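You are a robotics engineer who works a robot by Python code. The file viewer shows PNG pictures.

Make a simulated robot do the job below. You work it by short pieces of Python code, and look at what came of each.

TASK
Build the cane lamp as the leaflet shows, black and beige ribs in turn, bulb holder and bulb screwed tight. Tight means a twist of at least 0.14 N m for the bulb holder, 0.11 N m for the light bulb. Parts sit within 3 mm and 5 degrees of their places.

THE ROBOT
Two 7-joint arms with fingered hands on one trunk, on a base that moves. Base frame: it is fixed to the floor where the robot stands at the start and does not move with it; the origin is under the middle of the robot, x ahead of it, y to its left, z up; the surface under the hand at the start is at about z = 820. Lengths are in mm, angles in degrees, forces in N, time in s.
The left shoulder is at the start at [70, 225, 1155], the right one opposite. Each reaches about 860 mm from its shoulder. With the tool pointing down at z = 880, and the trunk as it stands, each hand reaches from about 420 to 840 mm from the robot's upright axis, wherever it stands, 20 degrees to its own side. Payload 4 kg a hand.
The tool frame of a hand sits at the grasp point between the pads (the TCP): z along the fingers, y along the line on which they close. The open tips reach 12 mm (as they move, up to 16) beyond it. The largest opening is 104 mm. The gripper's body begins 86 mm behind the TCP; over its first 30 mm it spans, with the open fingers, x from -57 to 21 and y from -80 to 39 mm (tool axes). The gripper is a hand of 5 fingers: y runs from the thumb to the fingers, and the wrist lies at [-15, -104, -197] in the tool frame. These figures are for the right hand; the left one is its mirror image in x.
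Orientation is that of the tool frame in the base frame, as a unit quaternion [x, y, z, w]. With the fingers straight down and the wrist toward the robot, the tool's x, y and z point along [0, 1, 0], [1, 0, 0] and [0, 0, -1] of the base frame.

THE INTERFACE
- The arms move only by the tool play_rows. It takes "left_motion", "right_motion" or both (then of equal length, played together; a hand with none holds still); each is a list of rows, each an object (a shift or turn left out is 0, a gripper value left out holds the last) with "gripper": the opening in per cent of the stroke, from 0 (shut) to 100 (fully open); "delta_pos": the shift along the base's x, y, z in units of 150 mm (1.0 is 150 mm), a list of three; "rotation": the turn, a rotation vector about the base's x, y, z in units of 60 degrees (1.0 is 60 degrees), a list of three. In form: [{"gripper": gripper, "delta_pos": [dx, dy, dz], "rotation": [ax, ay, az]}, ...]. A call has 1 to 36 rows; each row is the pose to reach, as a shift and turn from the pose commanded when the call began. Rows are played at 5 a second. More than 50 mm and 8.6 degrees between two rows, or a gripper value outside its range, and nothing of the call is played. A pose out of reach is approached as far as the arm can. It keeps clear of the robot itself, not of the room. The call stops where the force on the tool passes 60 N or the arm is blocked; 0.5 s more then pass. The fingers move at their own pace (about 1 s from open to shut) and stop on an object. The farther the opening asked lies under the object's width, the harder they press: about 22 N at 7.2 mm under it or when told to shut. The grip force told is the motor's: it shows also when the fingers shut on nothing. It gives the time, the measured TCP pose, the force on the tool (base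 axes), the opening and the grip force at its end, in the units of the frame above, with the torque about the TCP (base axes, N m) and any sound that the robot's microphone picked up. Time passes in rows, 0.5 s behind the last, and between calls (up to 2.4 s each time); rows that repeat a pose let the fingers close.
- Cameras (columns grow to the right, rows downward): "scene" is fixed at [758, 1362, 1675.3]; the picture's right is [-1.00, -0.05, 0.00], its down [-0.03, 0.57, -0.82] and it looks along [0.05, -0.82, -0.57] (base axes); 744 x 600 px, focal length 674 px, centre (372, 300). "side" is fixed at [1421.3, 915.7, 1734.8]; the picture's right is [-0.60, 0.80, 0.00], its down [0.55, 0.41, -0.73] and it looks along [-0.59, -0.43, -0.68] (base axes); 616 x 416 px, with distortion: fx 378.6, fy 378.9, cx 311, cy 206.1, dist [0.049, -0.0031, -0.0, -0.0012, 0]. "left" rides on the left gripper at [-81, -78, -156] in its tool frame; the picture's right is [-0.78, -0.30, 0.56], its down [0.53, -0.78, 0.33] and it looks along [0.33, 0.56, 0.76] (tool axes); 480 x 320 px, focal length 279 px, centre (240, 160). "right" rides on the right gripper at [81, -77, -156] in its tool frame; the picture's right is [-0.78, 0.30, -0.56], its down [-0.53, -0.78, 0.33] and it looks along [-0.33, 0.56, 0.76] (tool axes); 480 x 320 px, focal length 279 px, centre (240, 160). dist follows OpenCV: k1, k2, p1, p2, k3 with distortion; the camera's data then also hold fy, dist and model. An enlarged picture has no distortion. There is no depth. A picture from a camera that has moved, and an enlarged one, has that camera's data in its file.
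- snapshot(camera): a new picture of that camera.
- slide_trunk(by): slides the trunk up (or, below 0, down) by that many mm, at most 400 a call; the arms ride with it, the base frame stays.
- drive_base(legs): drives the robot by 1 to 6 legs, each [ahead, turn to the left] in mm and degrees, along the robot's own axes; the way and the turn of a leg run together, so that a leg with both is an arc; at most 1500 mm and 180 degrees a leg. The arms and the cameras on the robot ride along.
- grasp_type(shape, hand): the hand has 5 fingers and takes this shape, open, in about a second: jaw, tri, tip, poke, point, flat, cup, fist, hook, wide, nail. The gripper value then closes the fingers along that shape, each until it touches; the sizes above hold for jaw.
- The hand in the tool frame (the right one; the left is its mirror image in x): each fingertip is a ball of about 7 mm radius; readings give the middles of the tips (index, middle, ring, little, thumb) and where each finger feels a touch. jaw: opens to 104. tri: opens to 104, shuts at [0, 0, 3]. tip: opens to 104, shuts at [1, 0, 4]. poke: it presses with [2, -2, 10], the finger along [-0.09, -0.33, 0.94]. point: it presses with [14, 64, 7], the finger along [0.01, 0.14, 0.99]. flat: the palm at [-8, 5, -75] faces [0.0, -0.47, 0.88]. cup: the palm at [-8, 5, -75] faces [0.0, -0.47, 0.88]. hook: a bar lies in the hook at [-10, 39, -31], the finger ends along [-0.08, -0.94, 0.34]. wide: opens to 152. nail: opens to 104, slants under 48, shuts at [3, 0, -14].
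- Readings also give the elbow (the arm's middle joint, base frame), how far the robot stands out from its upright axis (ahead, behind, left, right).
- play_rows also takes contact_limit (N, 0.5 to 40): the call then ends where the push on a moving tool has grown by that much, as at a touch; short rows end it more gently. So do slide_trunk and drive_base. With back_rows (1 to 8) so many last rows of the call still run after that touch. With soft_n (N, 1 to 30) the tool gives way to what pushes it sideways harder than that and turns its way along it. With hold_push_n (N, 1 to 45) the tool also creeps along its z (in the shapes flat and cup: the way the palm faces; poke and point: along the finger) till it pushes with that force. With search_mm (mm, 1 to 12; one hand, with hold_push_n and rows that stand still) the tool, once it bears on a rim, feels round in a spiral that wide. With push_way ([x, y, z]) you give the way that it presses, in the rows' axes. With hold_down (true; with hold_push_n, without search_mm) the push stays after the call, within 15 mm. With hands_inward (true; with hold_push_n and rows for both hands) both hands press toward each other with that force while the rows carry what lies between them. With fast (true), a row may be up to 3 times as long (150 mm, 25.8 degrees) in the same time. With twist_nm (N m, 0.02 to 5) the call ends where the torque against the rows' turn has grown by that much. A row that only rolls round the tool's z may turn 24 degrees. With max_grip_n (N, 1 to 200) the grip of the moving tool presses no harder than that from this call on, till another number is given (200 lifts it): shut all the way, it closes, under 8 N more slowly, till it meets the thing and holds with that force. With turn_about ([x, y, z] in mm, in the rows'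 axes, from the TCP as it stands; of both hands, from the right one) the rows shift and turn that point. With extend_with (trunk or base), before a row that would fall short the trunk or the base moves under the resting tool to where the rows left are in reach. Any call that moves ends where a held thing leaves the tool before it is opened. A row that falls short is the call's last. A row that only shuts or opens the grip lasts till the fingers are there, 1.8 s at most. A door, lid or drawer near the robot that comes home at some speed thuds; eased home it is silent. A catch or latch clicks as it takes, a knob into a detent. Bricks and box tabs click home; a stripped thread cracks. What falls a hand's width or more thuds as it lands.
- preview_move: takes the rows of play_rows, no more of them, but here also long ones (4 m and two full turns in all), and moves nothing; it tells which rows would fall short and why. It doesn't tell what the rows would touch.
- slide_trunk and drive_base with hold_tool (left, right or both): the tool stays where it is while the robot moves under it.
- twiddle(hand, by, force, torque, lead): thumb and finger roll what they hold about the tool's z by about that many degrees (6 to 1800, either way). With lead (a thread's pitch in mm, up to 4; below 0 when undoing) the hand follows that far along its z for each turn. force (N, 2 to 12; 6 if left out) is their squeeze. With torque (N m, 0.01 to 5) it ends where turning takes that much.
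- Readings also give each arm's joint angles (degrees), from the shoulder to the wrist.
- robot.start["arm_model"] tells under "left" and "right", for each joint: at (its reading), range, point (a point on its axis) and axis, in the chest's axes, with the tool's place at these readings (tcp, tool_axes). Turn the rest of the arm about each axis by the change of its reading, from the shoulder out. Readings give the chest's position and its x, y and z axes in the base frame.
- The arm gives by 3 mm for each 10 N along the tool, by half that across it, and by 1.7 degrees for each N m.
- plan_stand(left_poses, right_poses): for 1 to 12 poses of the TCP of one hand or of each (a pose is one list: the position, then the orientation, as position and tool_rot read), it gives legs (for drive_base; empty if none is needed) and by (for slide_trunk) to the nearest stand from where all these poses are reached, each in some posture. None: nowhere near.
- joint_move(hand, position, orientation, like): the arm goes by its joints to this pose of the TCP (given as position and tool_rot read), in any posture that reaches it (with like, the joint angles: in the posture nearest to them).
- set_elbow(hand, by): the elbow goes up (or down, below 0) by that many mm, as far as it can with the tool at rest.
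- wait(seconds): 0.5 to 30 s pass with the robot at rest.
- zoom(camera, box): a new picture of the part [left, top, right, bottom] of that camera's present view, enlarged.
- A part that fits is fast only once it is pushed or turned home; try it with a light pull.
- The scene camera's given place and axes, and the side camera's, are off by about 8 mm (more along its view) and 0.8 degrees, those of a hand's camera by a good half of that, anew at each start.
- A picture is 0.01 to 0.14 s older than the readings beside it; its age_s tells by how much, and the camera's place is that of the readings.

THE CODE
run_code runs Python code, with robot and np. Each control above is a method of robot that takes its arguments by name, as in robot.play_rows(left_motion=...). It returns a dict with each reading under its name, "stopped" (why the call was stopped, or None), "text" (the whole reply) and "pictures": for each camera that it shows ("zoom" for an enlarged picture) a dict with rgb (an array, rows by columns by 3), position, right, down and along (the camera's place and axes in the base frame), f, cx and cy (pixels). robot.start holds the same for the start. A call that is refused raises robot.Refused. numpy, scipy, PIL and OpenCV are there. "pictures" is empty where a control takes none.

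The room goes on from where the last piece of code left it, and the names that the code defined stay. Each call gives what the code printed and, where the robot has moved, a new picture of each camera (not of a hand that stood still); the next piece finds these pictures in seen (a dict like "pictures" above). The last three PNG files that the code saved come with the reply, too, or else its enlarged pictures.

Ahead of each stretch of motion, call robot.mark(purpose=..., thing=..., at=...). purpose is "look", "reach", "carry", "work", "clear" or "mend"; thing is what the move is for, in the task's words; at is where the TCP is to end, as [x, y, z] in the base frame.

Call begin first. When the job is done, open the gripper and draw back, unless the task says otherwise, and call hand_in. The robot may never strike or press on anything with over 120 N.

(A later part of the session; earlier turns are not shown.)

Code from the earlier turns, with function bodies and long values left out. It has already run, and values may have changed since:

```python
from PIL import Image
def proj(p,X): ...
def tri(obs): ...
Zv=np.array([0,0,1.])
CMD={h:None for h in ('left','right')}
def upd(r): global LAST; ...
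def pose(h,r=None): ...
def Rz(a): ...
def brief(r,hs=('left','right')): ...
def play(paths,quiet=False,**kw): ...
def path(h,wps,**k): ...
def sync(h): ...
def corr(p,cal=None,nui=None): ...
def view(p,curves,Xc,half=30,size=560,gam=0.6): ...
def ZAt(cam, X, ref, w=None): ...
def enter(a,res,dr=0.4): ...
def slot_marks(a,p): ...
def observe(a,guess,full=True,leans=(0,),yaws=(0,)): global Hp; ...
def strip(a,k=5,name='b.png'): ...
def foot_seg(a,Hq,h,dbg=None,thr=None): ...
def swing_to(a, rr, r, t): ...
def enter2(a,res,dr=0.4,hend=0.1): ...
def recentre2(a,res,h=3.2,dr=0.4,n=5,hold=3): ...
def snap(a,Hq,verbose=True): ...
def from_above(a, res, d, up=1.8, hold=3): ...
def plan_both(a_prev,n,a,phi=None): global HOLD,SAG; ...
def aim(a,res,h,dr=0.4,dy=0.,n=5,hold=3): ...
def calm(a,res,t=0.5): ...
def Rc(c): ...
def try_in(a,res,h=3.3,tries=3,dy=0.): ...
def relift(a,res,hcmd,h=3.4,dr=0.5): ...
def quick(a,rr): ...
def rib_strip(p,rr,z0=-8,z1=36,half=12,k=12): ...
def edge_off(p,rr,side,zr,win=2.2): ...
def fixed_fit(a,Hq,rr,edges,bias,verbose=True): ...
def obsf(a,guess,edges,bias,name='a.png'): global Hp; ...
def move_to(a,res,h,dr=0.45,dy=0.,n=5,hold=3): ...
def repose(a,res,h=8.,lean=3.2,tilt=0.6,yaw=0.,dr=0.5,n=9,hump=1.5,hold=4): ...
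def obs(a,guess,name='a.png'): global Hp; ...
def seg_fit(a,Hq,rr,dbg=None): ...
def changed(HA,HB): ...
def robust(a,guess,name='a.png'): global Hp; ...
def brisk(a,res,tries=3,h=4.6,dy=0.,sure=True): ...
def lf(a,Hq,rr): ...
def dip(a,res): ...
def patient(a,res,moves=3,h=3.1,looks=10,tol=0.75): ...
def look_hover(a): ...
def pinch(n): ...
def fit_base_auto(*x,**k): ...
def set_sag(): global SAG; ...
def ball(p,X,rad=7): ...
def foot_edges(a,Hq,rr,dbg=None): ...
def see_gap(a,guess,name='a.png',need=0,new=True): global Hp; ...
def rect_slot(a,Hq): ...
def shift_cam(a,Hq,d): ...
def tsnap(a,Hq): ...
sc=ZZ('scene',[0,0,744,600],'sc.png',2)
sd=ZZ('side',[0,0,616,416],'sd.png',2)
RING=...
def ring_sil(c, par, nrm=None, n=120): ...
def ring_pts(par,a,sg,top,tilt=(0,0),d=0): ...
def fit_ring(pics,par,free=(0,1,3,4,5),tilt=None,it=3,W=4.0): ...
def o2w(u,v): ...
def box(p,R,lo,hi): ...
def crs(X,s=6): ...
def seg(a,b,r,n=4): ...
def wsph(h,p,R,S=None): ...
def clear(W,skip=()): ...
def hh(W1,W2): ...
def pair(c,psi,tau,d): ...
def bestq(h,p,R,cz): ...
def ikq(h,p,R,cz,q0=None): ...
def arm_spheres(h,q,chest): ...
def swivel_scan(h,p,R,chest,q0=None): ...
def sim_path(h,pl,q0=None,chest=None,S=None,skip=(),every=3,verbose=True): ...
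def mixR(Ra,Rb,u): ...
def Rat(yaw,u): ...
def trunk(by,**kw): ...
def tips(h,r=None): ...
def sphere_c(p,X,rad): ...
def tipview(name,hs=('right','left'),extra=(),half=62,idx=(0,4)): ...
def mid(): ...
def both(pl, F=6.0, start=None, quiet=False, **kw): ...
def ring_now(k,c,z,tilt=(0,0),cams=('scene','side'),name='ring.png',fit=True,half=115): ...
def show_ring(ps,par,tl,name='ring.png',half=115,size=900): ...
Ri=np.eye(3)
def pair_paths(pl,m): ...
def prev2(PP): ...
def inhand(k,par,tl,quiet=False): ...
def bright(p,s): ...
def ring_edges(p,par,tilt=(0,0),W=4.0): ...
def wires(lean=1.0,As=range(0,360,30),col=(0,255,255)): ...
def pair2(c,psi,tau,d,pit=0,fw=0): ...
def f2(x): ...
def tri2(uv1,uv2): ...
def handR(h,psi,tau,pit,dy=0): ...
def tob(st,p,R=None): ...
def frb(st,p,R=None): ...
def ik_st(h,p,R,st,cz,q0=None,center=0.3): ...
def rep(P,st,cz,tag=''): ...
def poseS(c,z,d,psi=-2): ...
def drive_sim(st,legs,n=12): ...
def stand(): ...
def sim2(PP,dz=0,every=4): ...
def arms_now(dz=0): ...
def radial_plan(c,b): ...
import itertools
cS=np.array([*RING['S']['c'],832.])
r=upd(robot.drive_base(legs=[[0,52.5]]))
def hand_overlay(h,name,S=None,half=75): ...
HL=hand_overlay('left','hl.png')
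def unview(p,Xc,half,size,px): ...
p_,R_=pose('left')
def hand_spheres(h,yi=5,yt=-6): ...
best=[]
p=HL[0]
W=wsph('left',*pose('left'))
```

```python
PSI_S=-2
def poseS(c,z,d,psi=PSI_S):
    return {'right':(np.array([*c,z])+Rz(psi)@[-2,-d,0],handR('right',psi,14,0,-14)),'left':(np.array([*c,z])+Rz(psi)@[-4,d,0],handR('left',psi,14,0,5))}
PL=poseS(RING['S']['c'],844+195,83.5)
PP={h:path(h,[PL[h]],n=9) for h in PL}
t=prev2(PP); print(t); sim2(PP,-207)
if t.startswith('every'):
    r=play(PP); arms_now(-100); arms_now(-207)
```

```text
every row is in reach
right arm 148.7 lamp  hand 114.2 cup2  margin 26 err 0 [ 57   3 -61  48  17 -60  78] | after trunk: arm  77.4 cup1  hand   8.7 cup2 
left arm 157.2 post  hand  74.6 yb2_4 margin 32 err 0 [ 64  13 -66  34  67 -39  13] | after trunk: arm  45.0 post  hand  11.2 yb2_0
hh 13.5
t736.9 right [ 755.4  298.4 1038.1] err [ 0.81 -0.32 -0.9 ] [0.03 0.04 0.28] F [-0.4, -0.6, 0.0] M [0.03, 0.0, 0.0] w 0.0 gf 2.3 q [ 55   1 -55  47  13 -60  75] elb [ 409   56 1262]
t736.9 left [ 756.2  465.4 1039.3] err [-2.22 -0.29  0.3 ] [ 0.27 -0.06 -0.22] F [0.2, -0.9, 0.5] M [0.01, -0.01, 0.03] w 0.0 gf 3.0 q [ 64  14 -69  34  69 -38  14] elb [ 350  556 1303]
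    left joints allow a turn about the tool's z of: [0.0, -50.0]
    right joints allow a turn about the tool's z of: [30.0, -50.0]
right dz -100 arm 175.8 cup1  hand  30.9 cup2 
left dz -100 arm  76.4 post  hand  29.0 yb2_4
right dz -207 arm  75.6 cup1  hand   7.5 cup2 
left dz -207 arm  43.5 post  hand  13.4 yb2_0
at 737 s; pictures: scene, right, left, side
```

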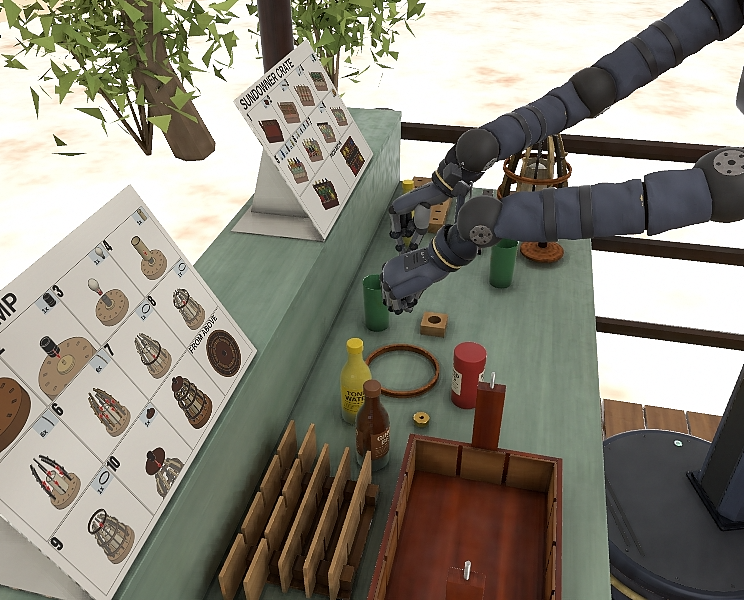

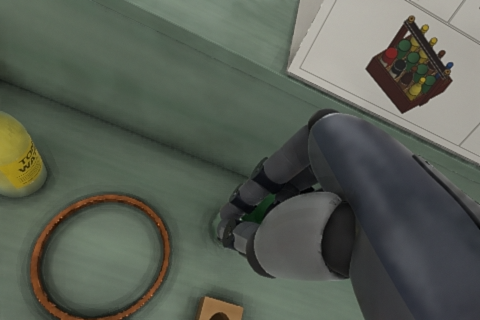

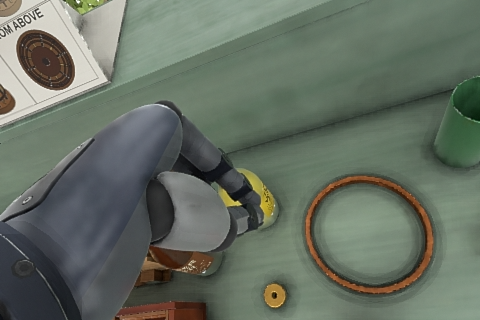

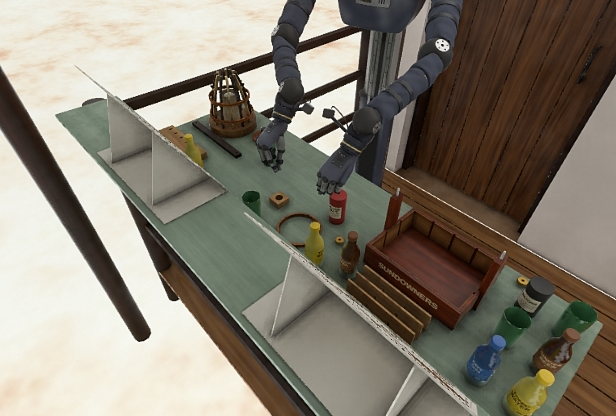

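```python
for h in('right','left'):
    p_,R_=pose(h); print(h,min((clear(wsph(h,p_+Zv*dz,R_)),dz) for dz in range(-207,0,3)))
sync('left'); sync('right')
r=trunk(-125); sync('left'); sync('right')
def hands_view(name):
    rows=[]
    for h in('right','left'):
        p_,R_=pose(h); X=p_+R_@[(-25 if h=='right' else 25),10,-45]; row=[]
        for cam,ref,w_ in(('scene',sc,130),('side',sd,104)):
            p=ZAt(cam,X,ref,w_); W=wsph(h,p_,R_)
            cur=[(sphere_c(p,w[:3],w[3]),(0,255,255)) for w in W[[28,32,35,39,42,46]]]+[(sphere_c(p,t,7.5),(255,255,0)) for t in tips(h)[[0,4]]]
            row.append(view(p,cur,X,half=85,size=680))
        rows.append(np.hstack(row))
    Image.fromarray(np.vstack(rows)).save(name)
hands_view('hv.png'); arms_now(-82)
```

```text
right ((np.float64(7.5), 'cup2'), -207)
left ((np.float64(13.4), 'yb2_0'), -207)
t738.9 left [755.2 465.7 914.2] err [-1.   0.3 -0.1] [-0.5  -0.01  0.  ] F [0.0, -0.4, -0.6] M [0.0, 0.0, -0.01] w 0.0 gf 3.2 q [ 65  14 -71  34  72 -37  14] elb [ 349  554 1182]
t738.9 right [756.4 298.  913.1] err [ 1.  -0.4  0. ] [ 0.07 -0.09 -0.01] F [-0.9, 0.2, -0.5] M [-0.02, 0.03, 0.0] w 0.0 gf 3.0 q [ 56   2 -57  47  14 -59  76] elb [ 413   55 1139]
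chest 1437.5 -> [33.5, 215.6, 1315.7]
right dz -82 arm  77.9 cup1  hand   6.6 cup2 
left dz -82 arm  44.3 post  hand  14.4 yb2_0
at 739 s; pictures: scene, right, left, side, hv.png
```

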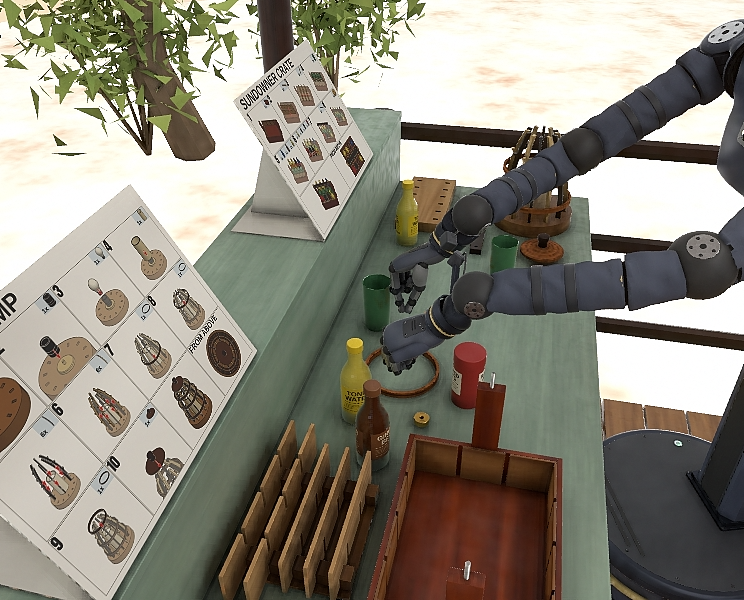

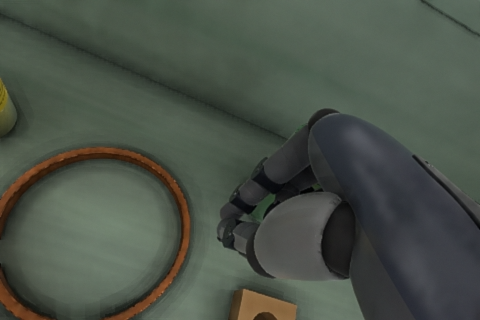

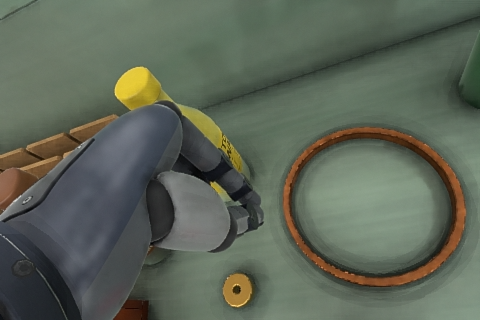

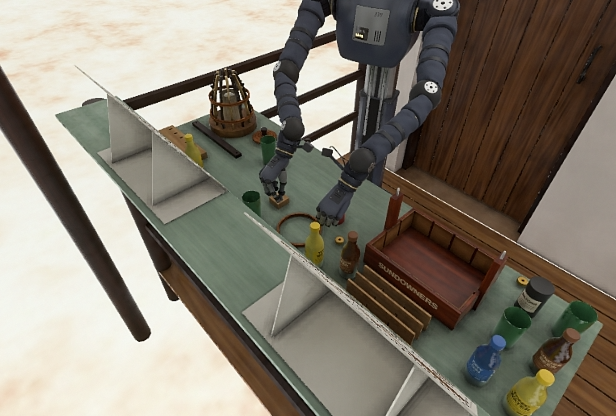

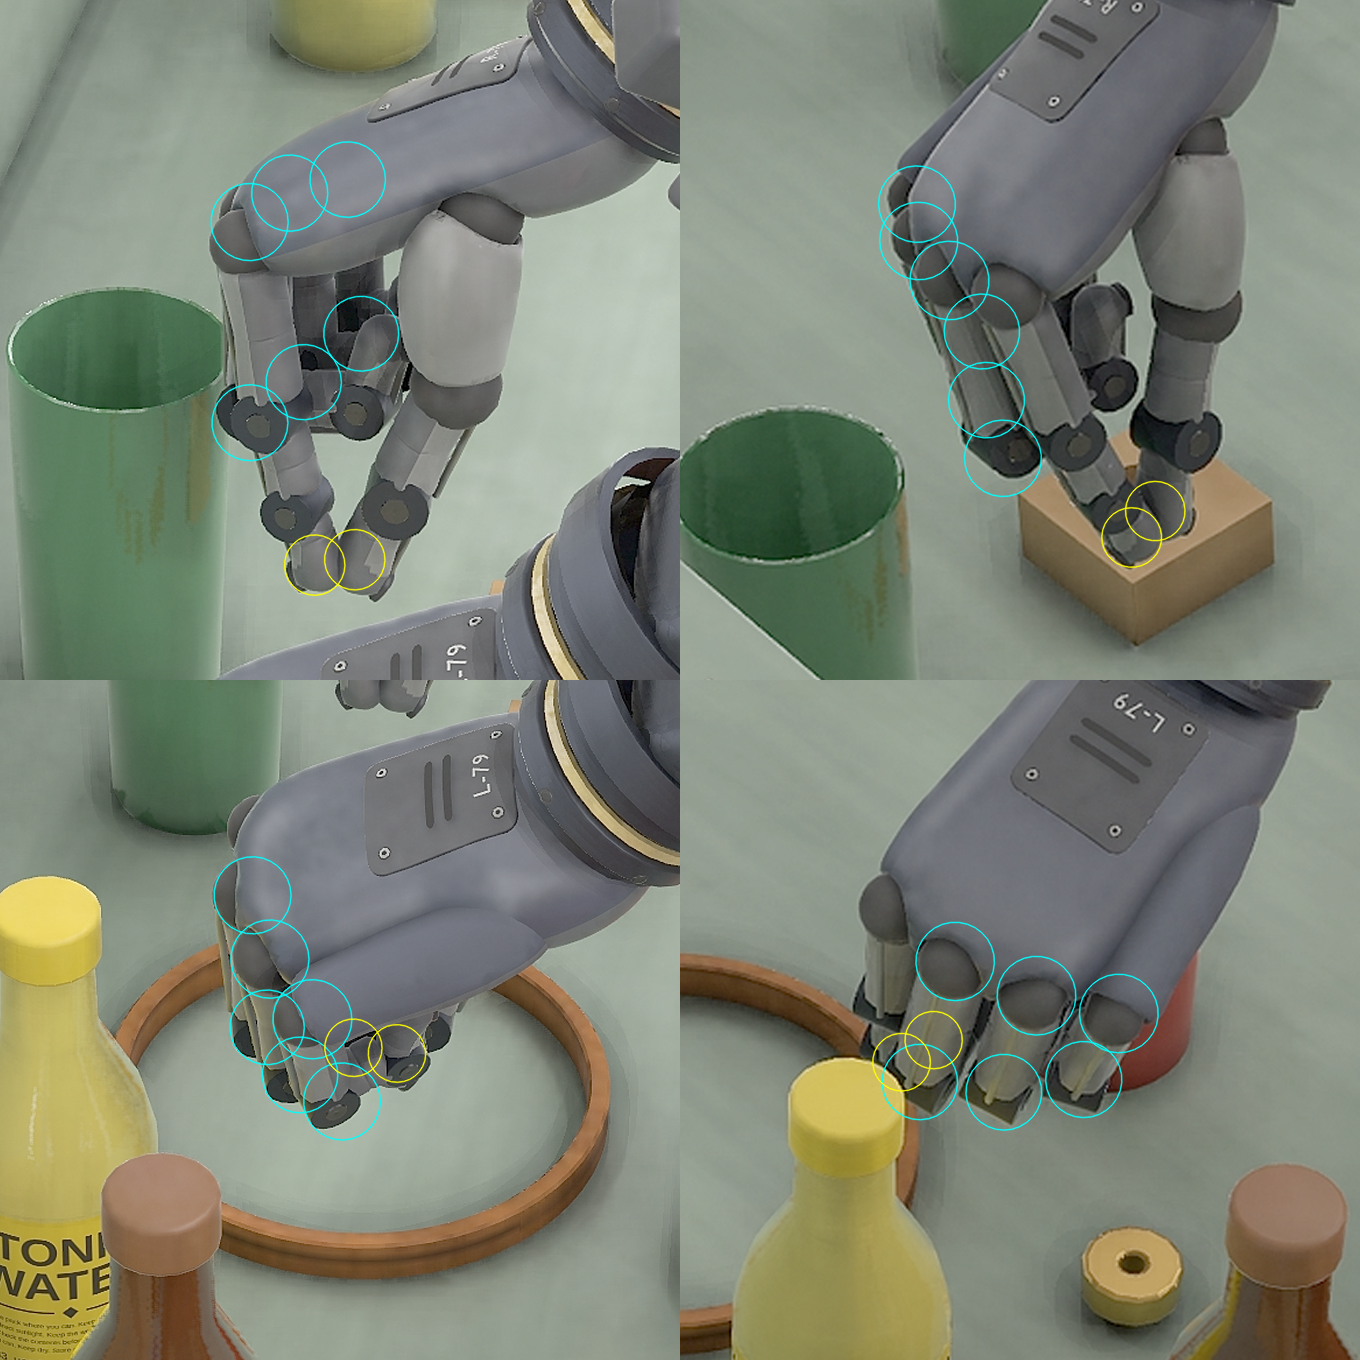

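```python
r=trunk(-70,contact_limit=3.0); sync('left'); sync('right')
hands_view('hv.png'); arms_now(-12)
for h in('right','left'):
    T=tips(h)[[0,4]]; print(h,((T[:,:2]-RING['S']['c'])@Rz(PSI_S)[:2,:2]).round(1).tolist(),T[:,2].round(1))
H2=inhand('S',np.array([*RING['S']['c'],819.8,72.3,66.1,12]),np.zeros(2))
```

```text
t743.7 left [756.5 466.4 843.2] err [ 1.3  0.7 -1. ] [0. 0. 0.] F [-0.2, -0.7, -0.5] M [0.01, -0.01, 0.01] w 0.0 gf 2.8 q [ 65  14 -71  34  71 -38  14] elb [ 348  560 1111]
t743.7 right [756.  299.  842.2] err [-0.4  1.  -0.9] [-0.07  0.09  0.01] F [-0.3, 0.0, 0.2] M [0.01, 0.0, -0.01] w 0.0 gf 3.3 q [ 55   2 -57  47  14 -60  76] elb [ 413   57 1063]
chest 1315.7 -> [33.8, 216.6, 1244.2]
right dz -12 arm  77.1 cup1  hand   7.1 cup2 
left dz -12 arm  43.4 post  hand  13.0 yb2_0
right [[4.5, -81.7], [-5.4, -82.5]] [837.7 839.3]
left [[-0.8, 82.4], [-12.3, 84.0]] [839.7 840. ]
right ring [759.7 381.1 819.4] [ 0.32 -0.58] res 0.08 [174] edge x 7.50 z 15.26 slope 2.61
left ring [760.2 383.3 820.2] [0.05 0.02] res 0.1 [299] edge x -7.50 z 14.05 slope 0.09
at 744 s; pictures: scene, right, left, side, hv.png
```

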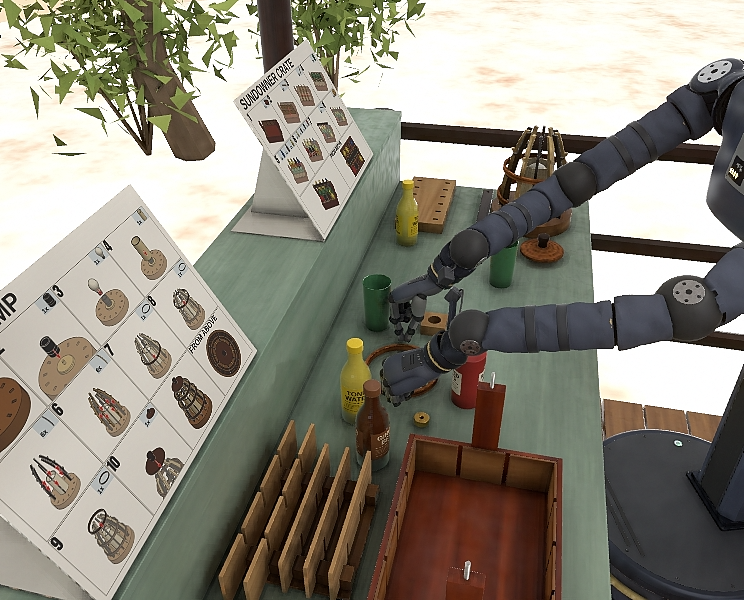

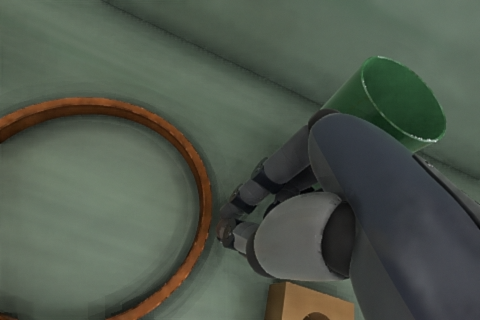

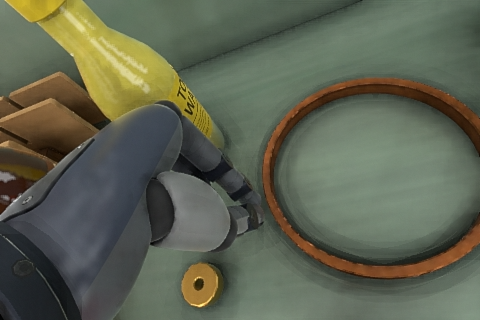

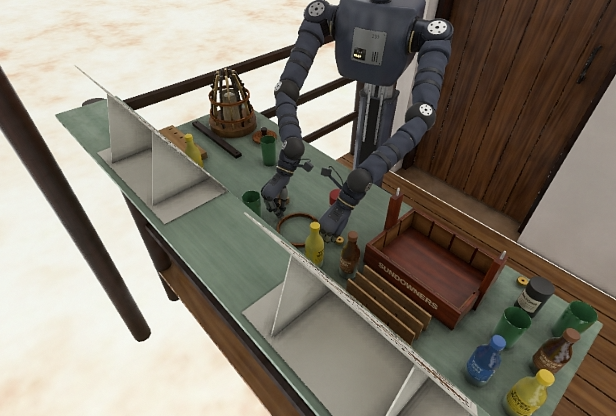

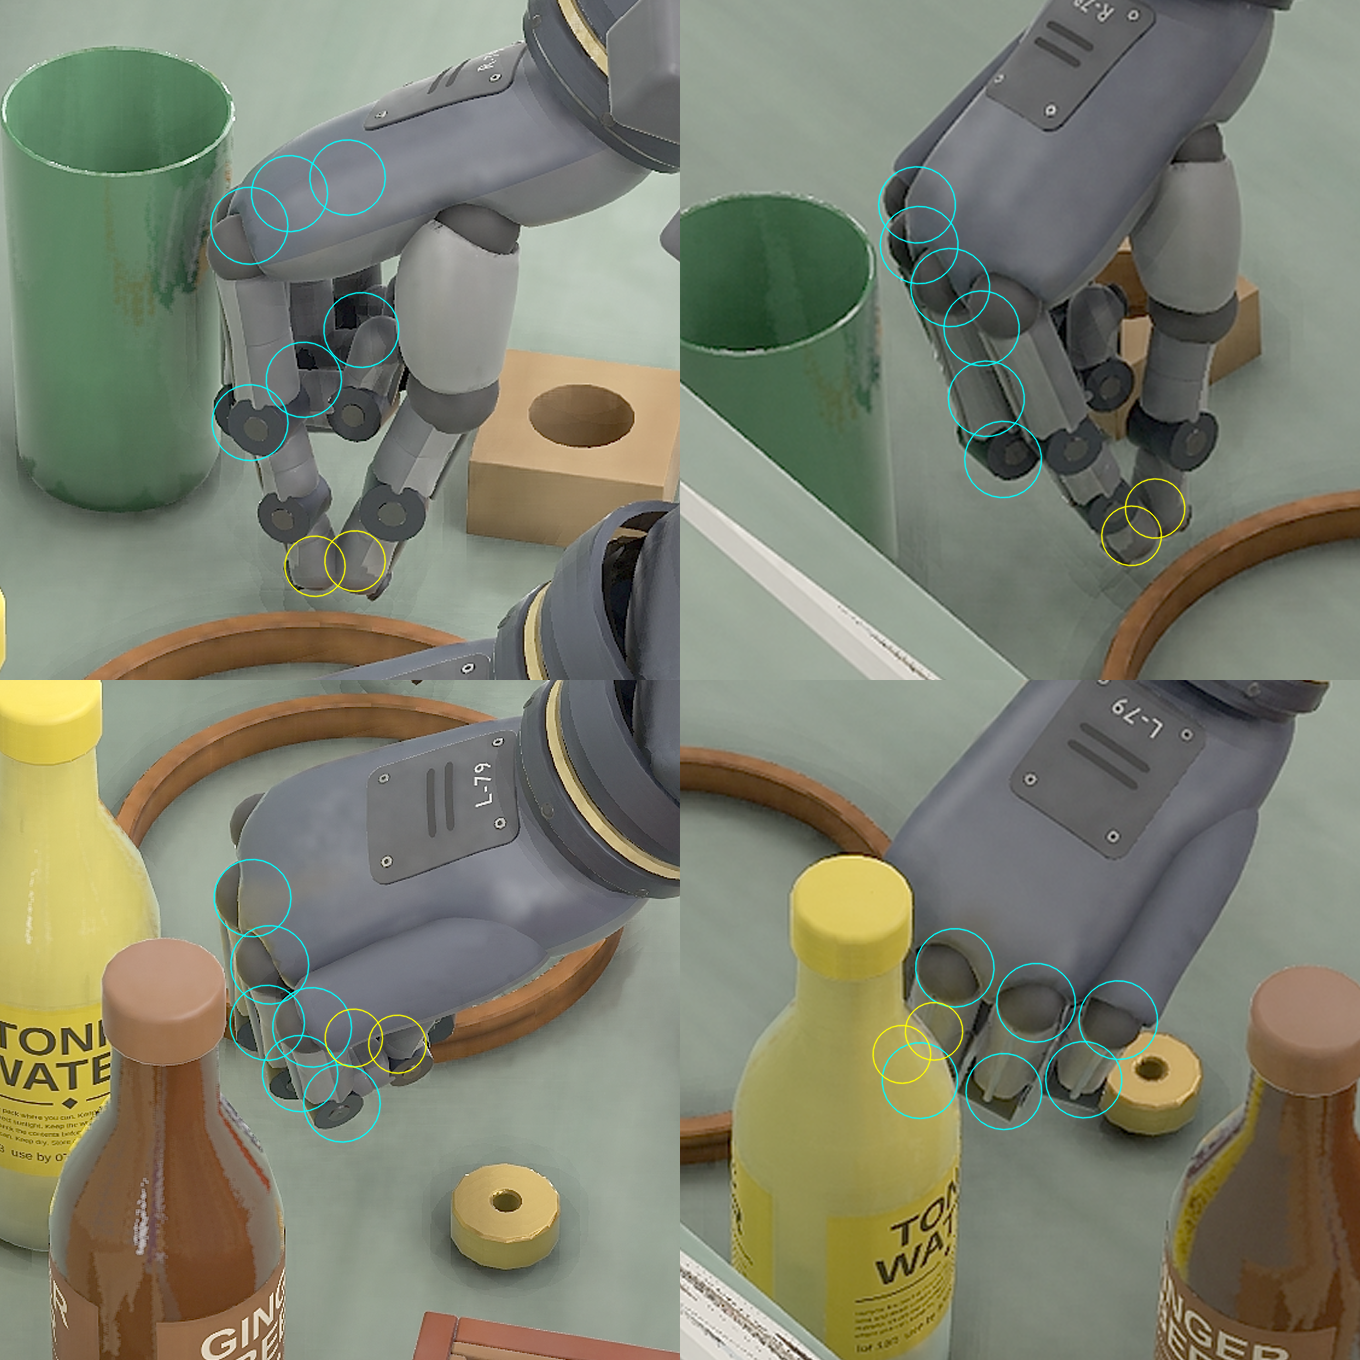

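```python
u=Rz(PSI_S)@[0,1,0]; f=Rz(PSI_S)@[1,0,0]
tg={'right':CMD['right'][0]+u*0.3+f*0.3-Zv*10.4,'left':CMD['left'][0]-u*0.7+f*2.8-Zv*11.2}
r=play({h:path(h,[(tg[h],CMD[h][1])],n=4) for h in tg},contact_limit=3.0)
for h in('right','left'):
    T=tips(h)[[0,4]]; print(h,((T[:,:2]-RING['S']['c'])@Rz(PSI_S)[:2,:2]).round(1).tolist(),T[:,2].round(1))
H2=inhand('S',np.array([*RING['S']['c'],819.8,72.3,66.1,12]),np.zeros(2))
tipview('tips.png',half=40)
```

```text
t744.9 right [755.8 298.7 833.3] err [-0.51 -0.59  1.5 ] [ 0.16 -0.02  0.  ] F [-1.3, 0.2, 0.9] M [0.01, -0.02, -0.04] w 0.0 gf 2.0 q [ 55   1 -57  45  14 -58  76] elb [ 412   62 1064]
t744.9 left [759.2 464.2 833. ] err [-0.07 -1.4   1.  ] [0. 0. 0.] F [-0.3, -0.5, 0.6] M [0.01, -0.01, 0.01] w 0.0 gf 2.5 q [ 64  11 -69  28  73 -36   9] elb [ 357  544 1106]
    left joints allow a turn about the tool's z of: [0.0, -40.0]
    right joints allow a turn about the tool's z of: [30.0, -50.0]
right [[4.3, -82.0], [-5.6, -82.8]] [828.8 830.4]
left [[2.0, 80.2], [-9.5, 81.9]] [829.5 829.8]
right ring [760.1 381.1 818.8] [ 0.61 -1.17] res 0.09 [185] edge x 9.13 z 6.22 slope 2.14
left ring [760.  382.7 820.6] [ 0.18 -0.21] res 0.11 [273] edge x -9.56 z 3.72 slope 0.36
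right [[760.9, 300.0, 828.8], [751.0, 299.5, 830.4]]
left [[764.3, 462.2, 829.5], [752.9, 464.3, 829.8]]
at 745 s; pictures: scene, right, left, side, tips.png
```

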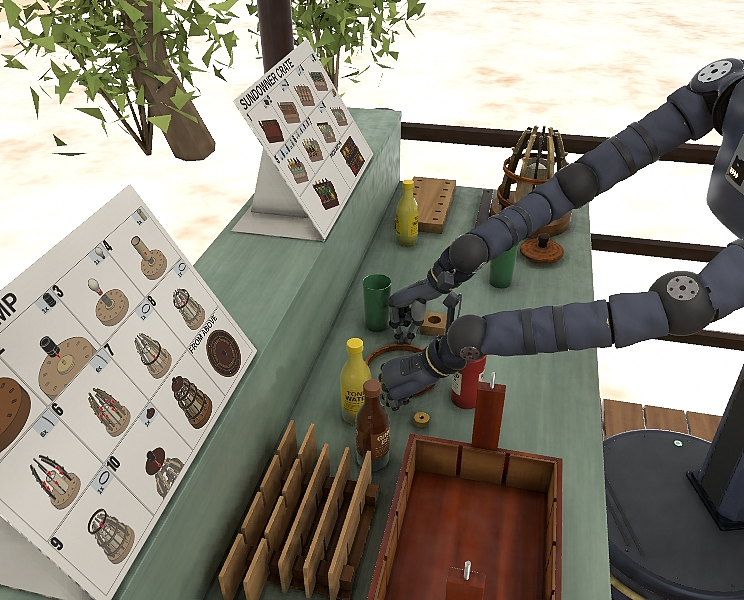

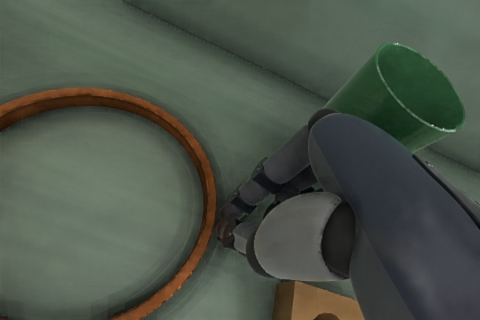

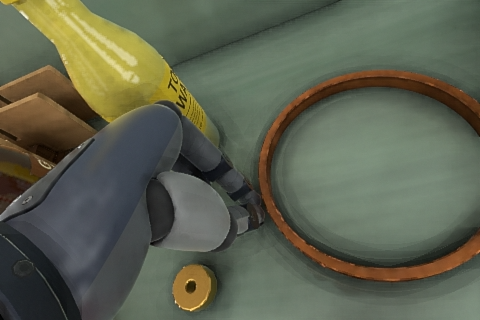

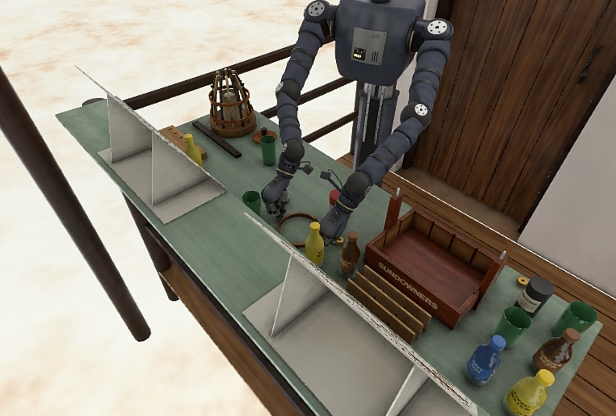

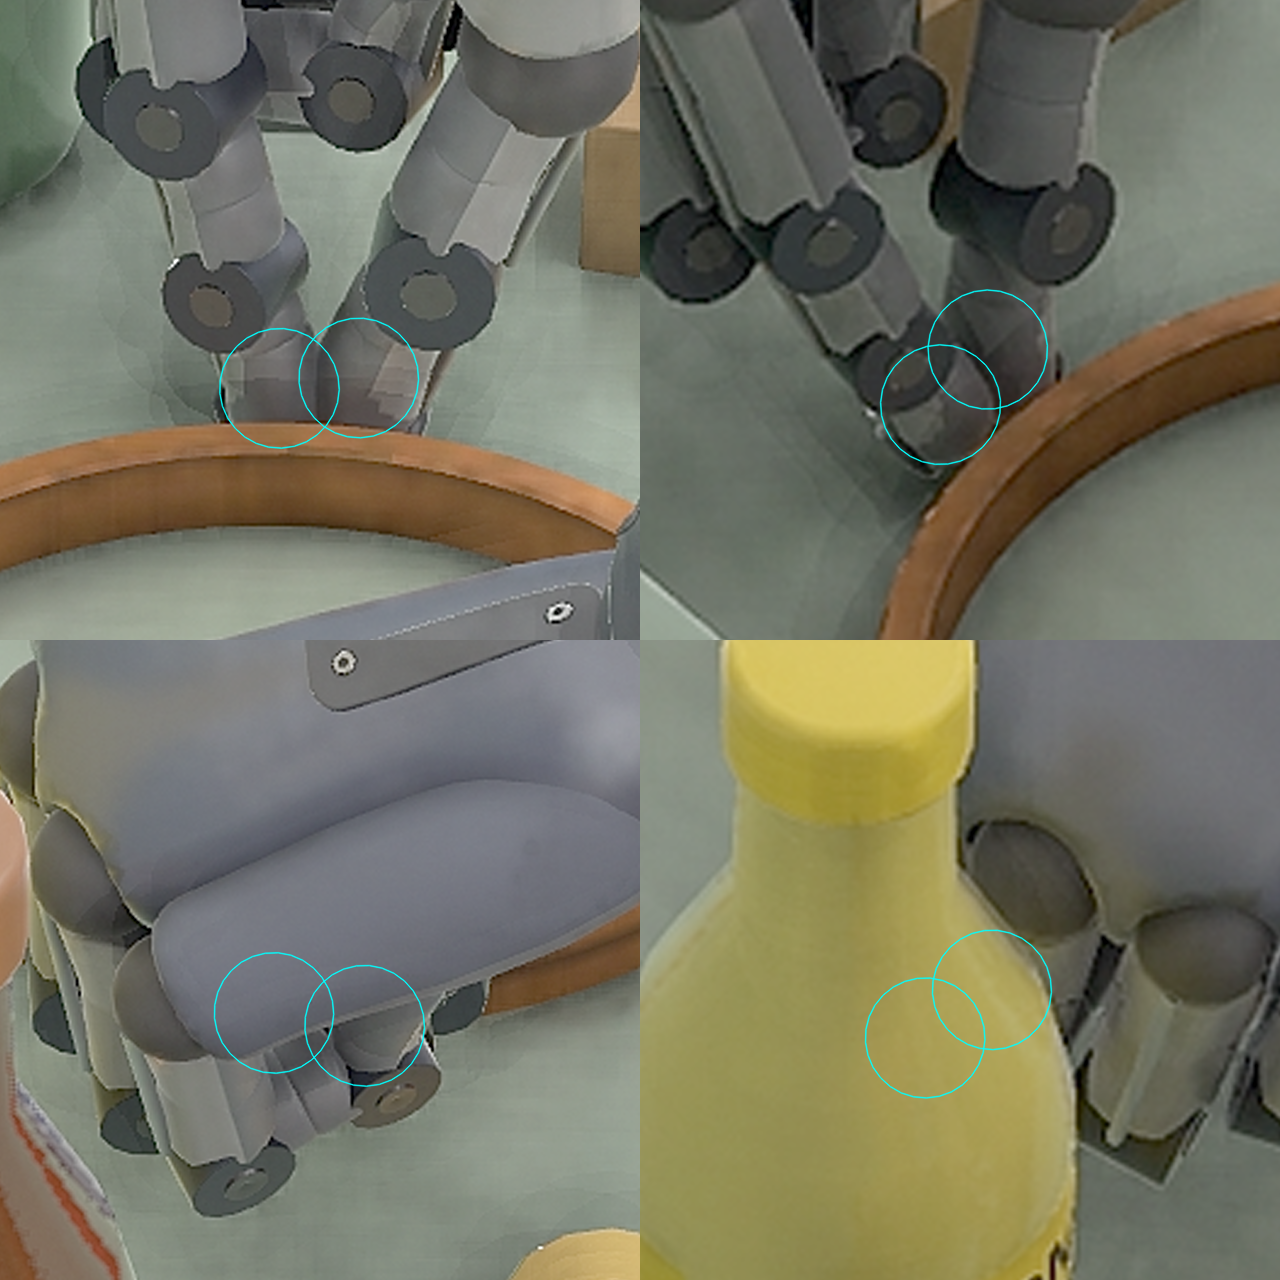

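```python
sync('left'); sync('right'); m=mid()
r=both([(m-Zv*0.9,Ri)]*8,8.0)
o=ring_now('S',RING['S']['c'],819.8,half=95); H2=inhand('S',o[1],o[2])
tipview('tips.png',half=40)
```

```text
t746.6 left [759.5 459.8 832.6] err [0. 0. 0.] [0. 0. 0.] F [-0.2, 8.9, 1.2] M [0.06, -0.01, 0.04] w 0.0 gf 3.1 q [ 64  11 -70  30  71 -36  12] elb [ 357  544 1106]
t746.6 right [757.  304.7 831.7] err [0. 0. 0.] [0. 0. 0.] F [-1.3, -7.6, 2.8] M [-0.02, 0.04, -0.01] w 0.0 gf 3.1 q [ 56  -1 -57  42  13 -57  76] elb [ 413   67 1070]
    left_mean force: [0.14, 6.1, 2.62]
    left_touch: [[-3.7, 4.1, 4.6], -, -, -, -]
    right_mean force: [-1.05, -5.89, 2.83]
    right_touch: [[2.8, 3.1, 5.0], -, -, -, -]
    left joints allow a turn about the tool's z of: [0.0, -40.0]
    right joints allow a turn about the tool's z of: [20.0, -50.0]
mid [758.2 382.2 832.2] half gap 77.6
right [0.8, 5.2, 4.5] [-2.4, -5.4, 2.4]
left [-1.3, 5.0, 3.9] [2.7, -4.4, 3.1]
ring [760.3 381.7 819.6] tilt [ 0.05 -0.03] res 0.13 [159, 111]
right ring [759.9 380.  819.1] [-0.17 -0.85] res 0.11 [176] edge x 4.11 z 3.10 slope 2.51
left ring [760.5 382.4 820. ] [0.09 0.18] res 0.13 [291] edge x -5.40 z 2.33 slope 0.80
right [[762.5, 305.0, 827.5], [751.3, 304.5, 828.8]]
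left [[764.6, 457.9, 829.1], [755.0, 461.4, 828.9]]
at 747 s; pictures: scene, right, left, side, ring.png, tips.png
```

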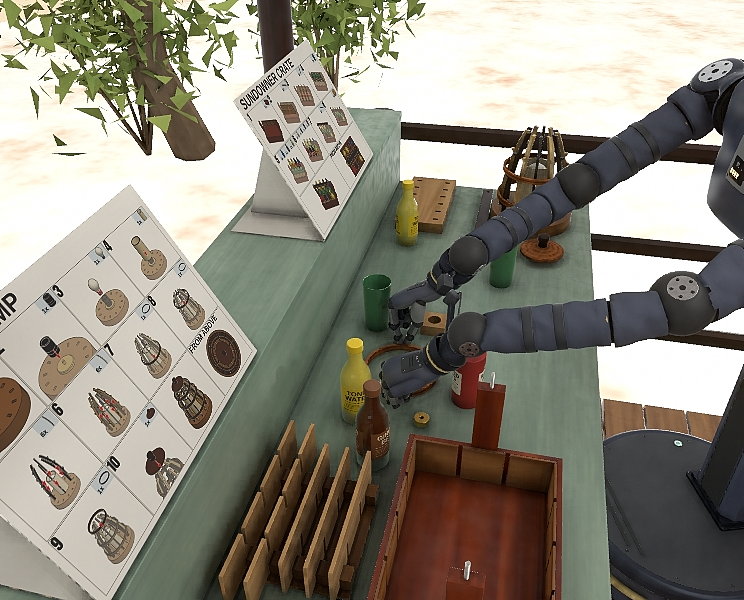

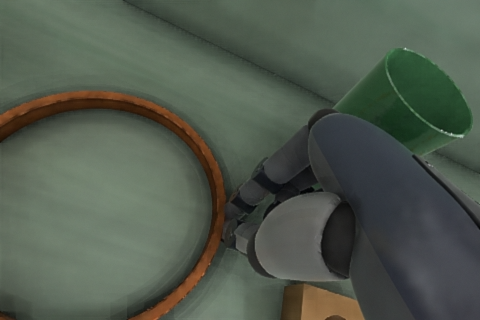

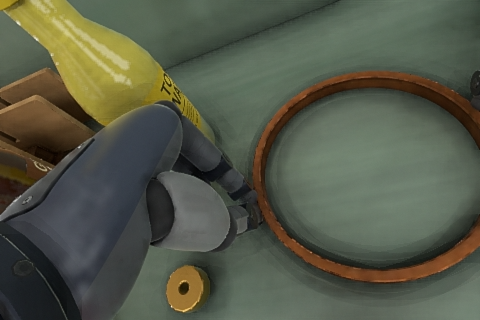

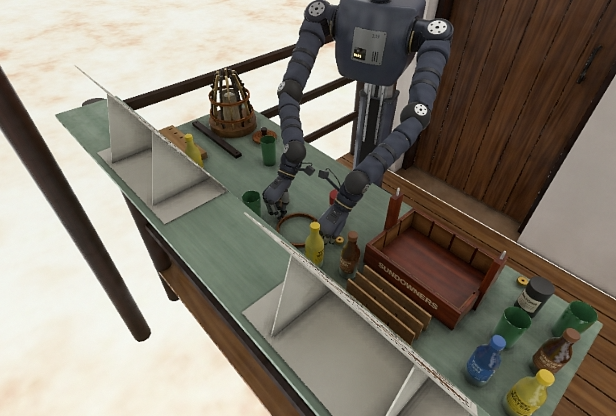

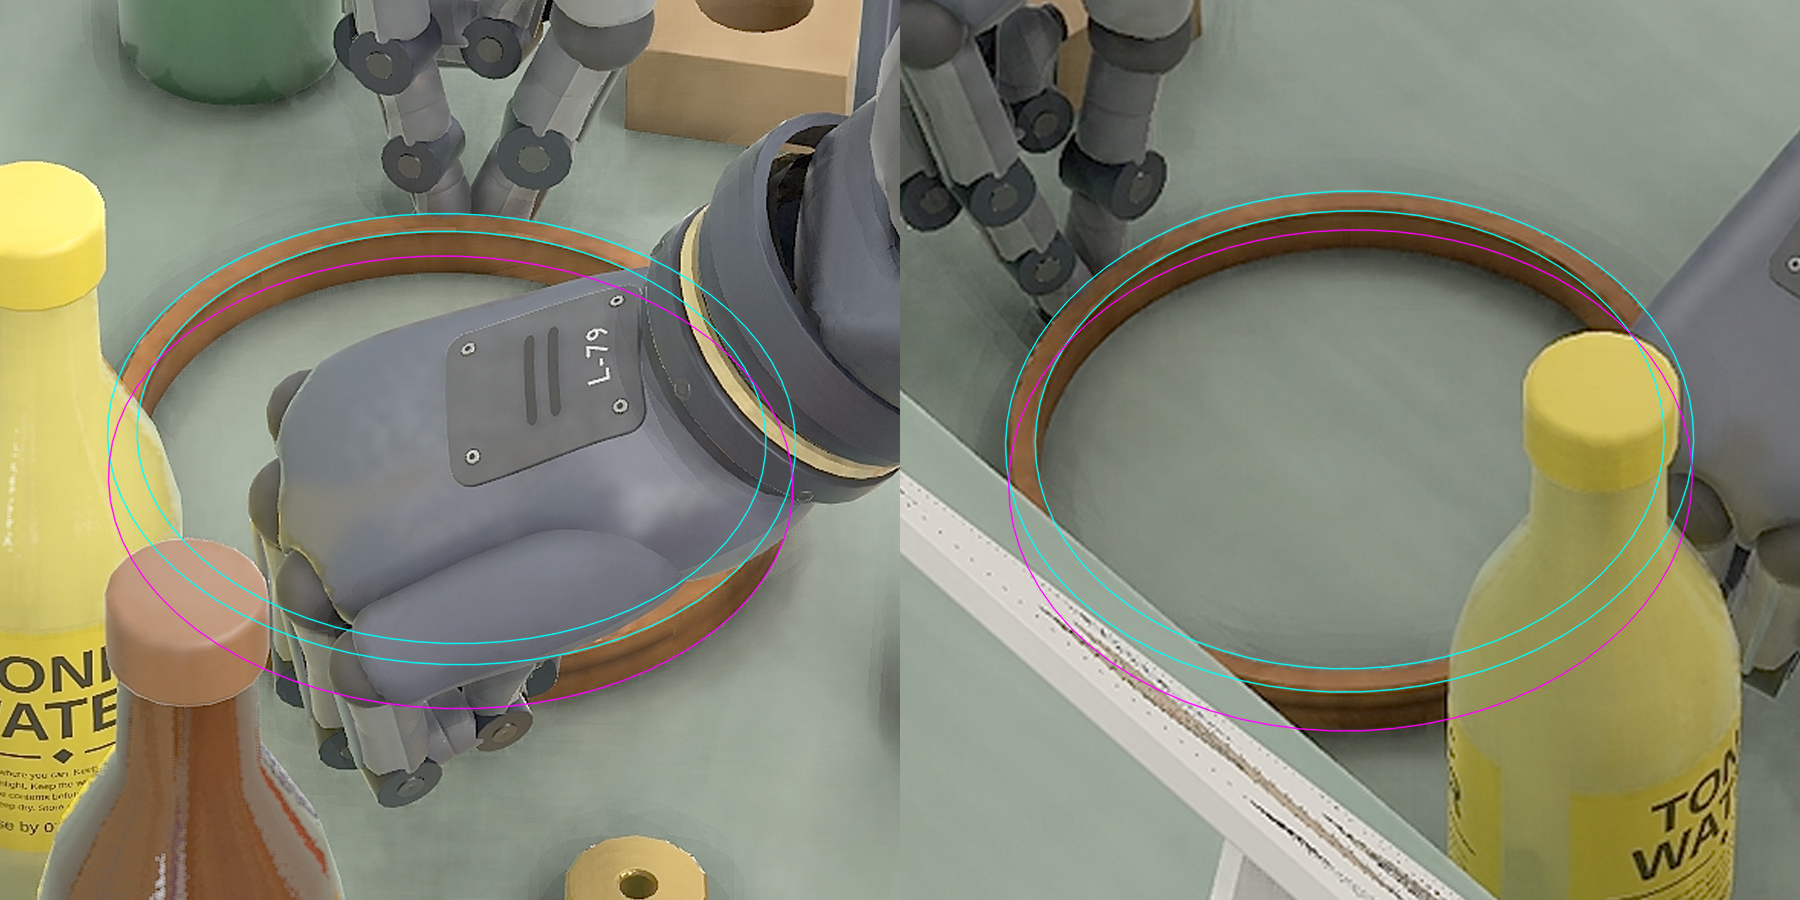

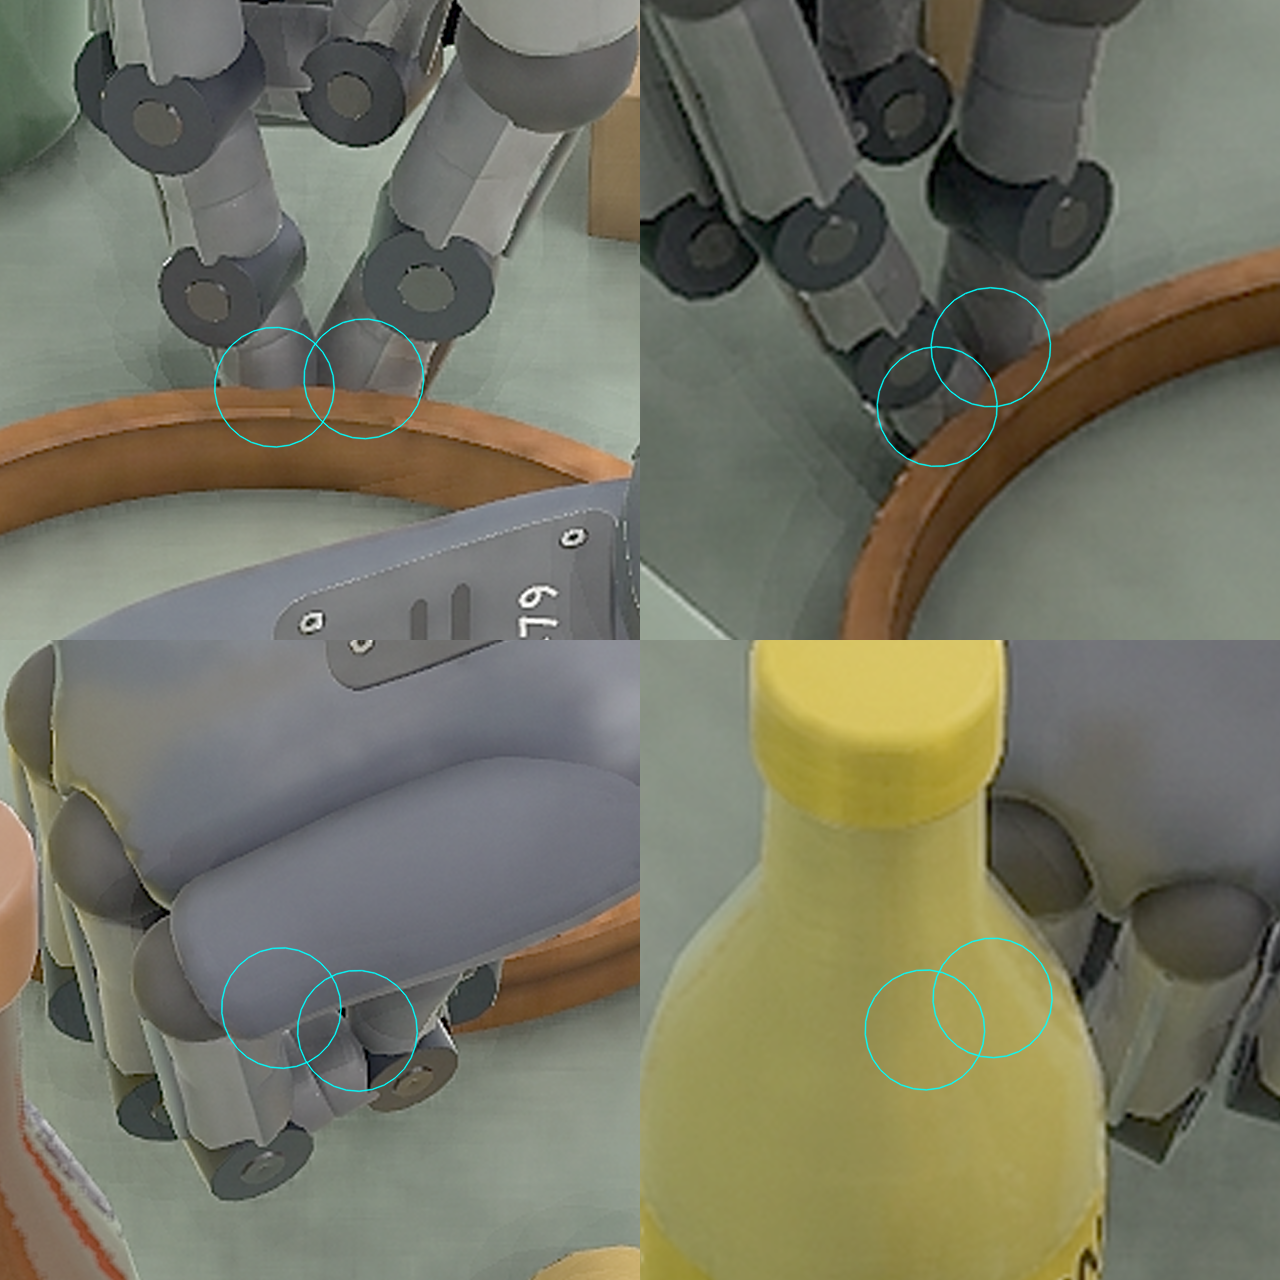

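```python
robot.mark(purpose='carry',thing='small ring',at=[358.,-284.,1027.])
r=trunk(30); sync('left'); sync('right')
o=ring_now('S',o[1][:2],849,half=95); H2=inhand('S',o[1],o[2]); print(mid())
for h in('right','left'): print(h,r[h+'_fingertips'][0],r[h+'_fingertips'][4])
```

```text
t747.7 left [758.5 460.3 859. ] err [-1.   0.5 -3.6] [-0.1   0.23 -0.11] F [0.2, 8.1, -0.4] M [0.01, 0.03, 0.05] w 0.0 gf 3.1 q [ 64  11 -71  30  71 -36  13] elb [ 355  543 1134]
t747.7 right [758.9 305.4 858.6] err [ 1.9  0.7 -3.1] [-0.08  0.1  -0.06] F [-0.3, -8.3, 0.4] M [-0.04, -0.02, 0.0] w 0.0 gf 3.1 q [ 56  -1 -57  42  13 -57  76] elb [ 411   70 1097]
    left_touch: [[-3.9, 5.5, 3.9], -, -, -, -]
    right_touch: [[3.4, 2.7, 5.9], -, -, -, -]
chest 1244.4 -> [35.4, 217.5, 1271.7]
ring [761.6 381.4 846.1] tilt [0.25 0.66] res 0.23 [193, 229]
right ring [761.5 380.9 845. ] [-0.07 -0.28] res 0.17 [205] edge x 4.20 z 3.04 slope 3.09
left ring [761.  382.3 846.3] [0.18 0.31] res 0.17 [299] edge x -5.26 z 2.66 slope 0.52
[758.7  382.85 858.8 ]
right [1.1, 6.1, 4.2] [-2.4, -5.4, 2.4]
left [-1.3, 5.0, 3.9] [0.6, -5.4, 3.2]
at 748 s; pictures: scene, right, left, side, ring.png
```

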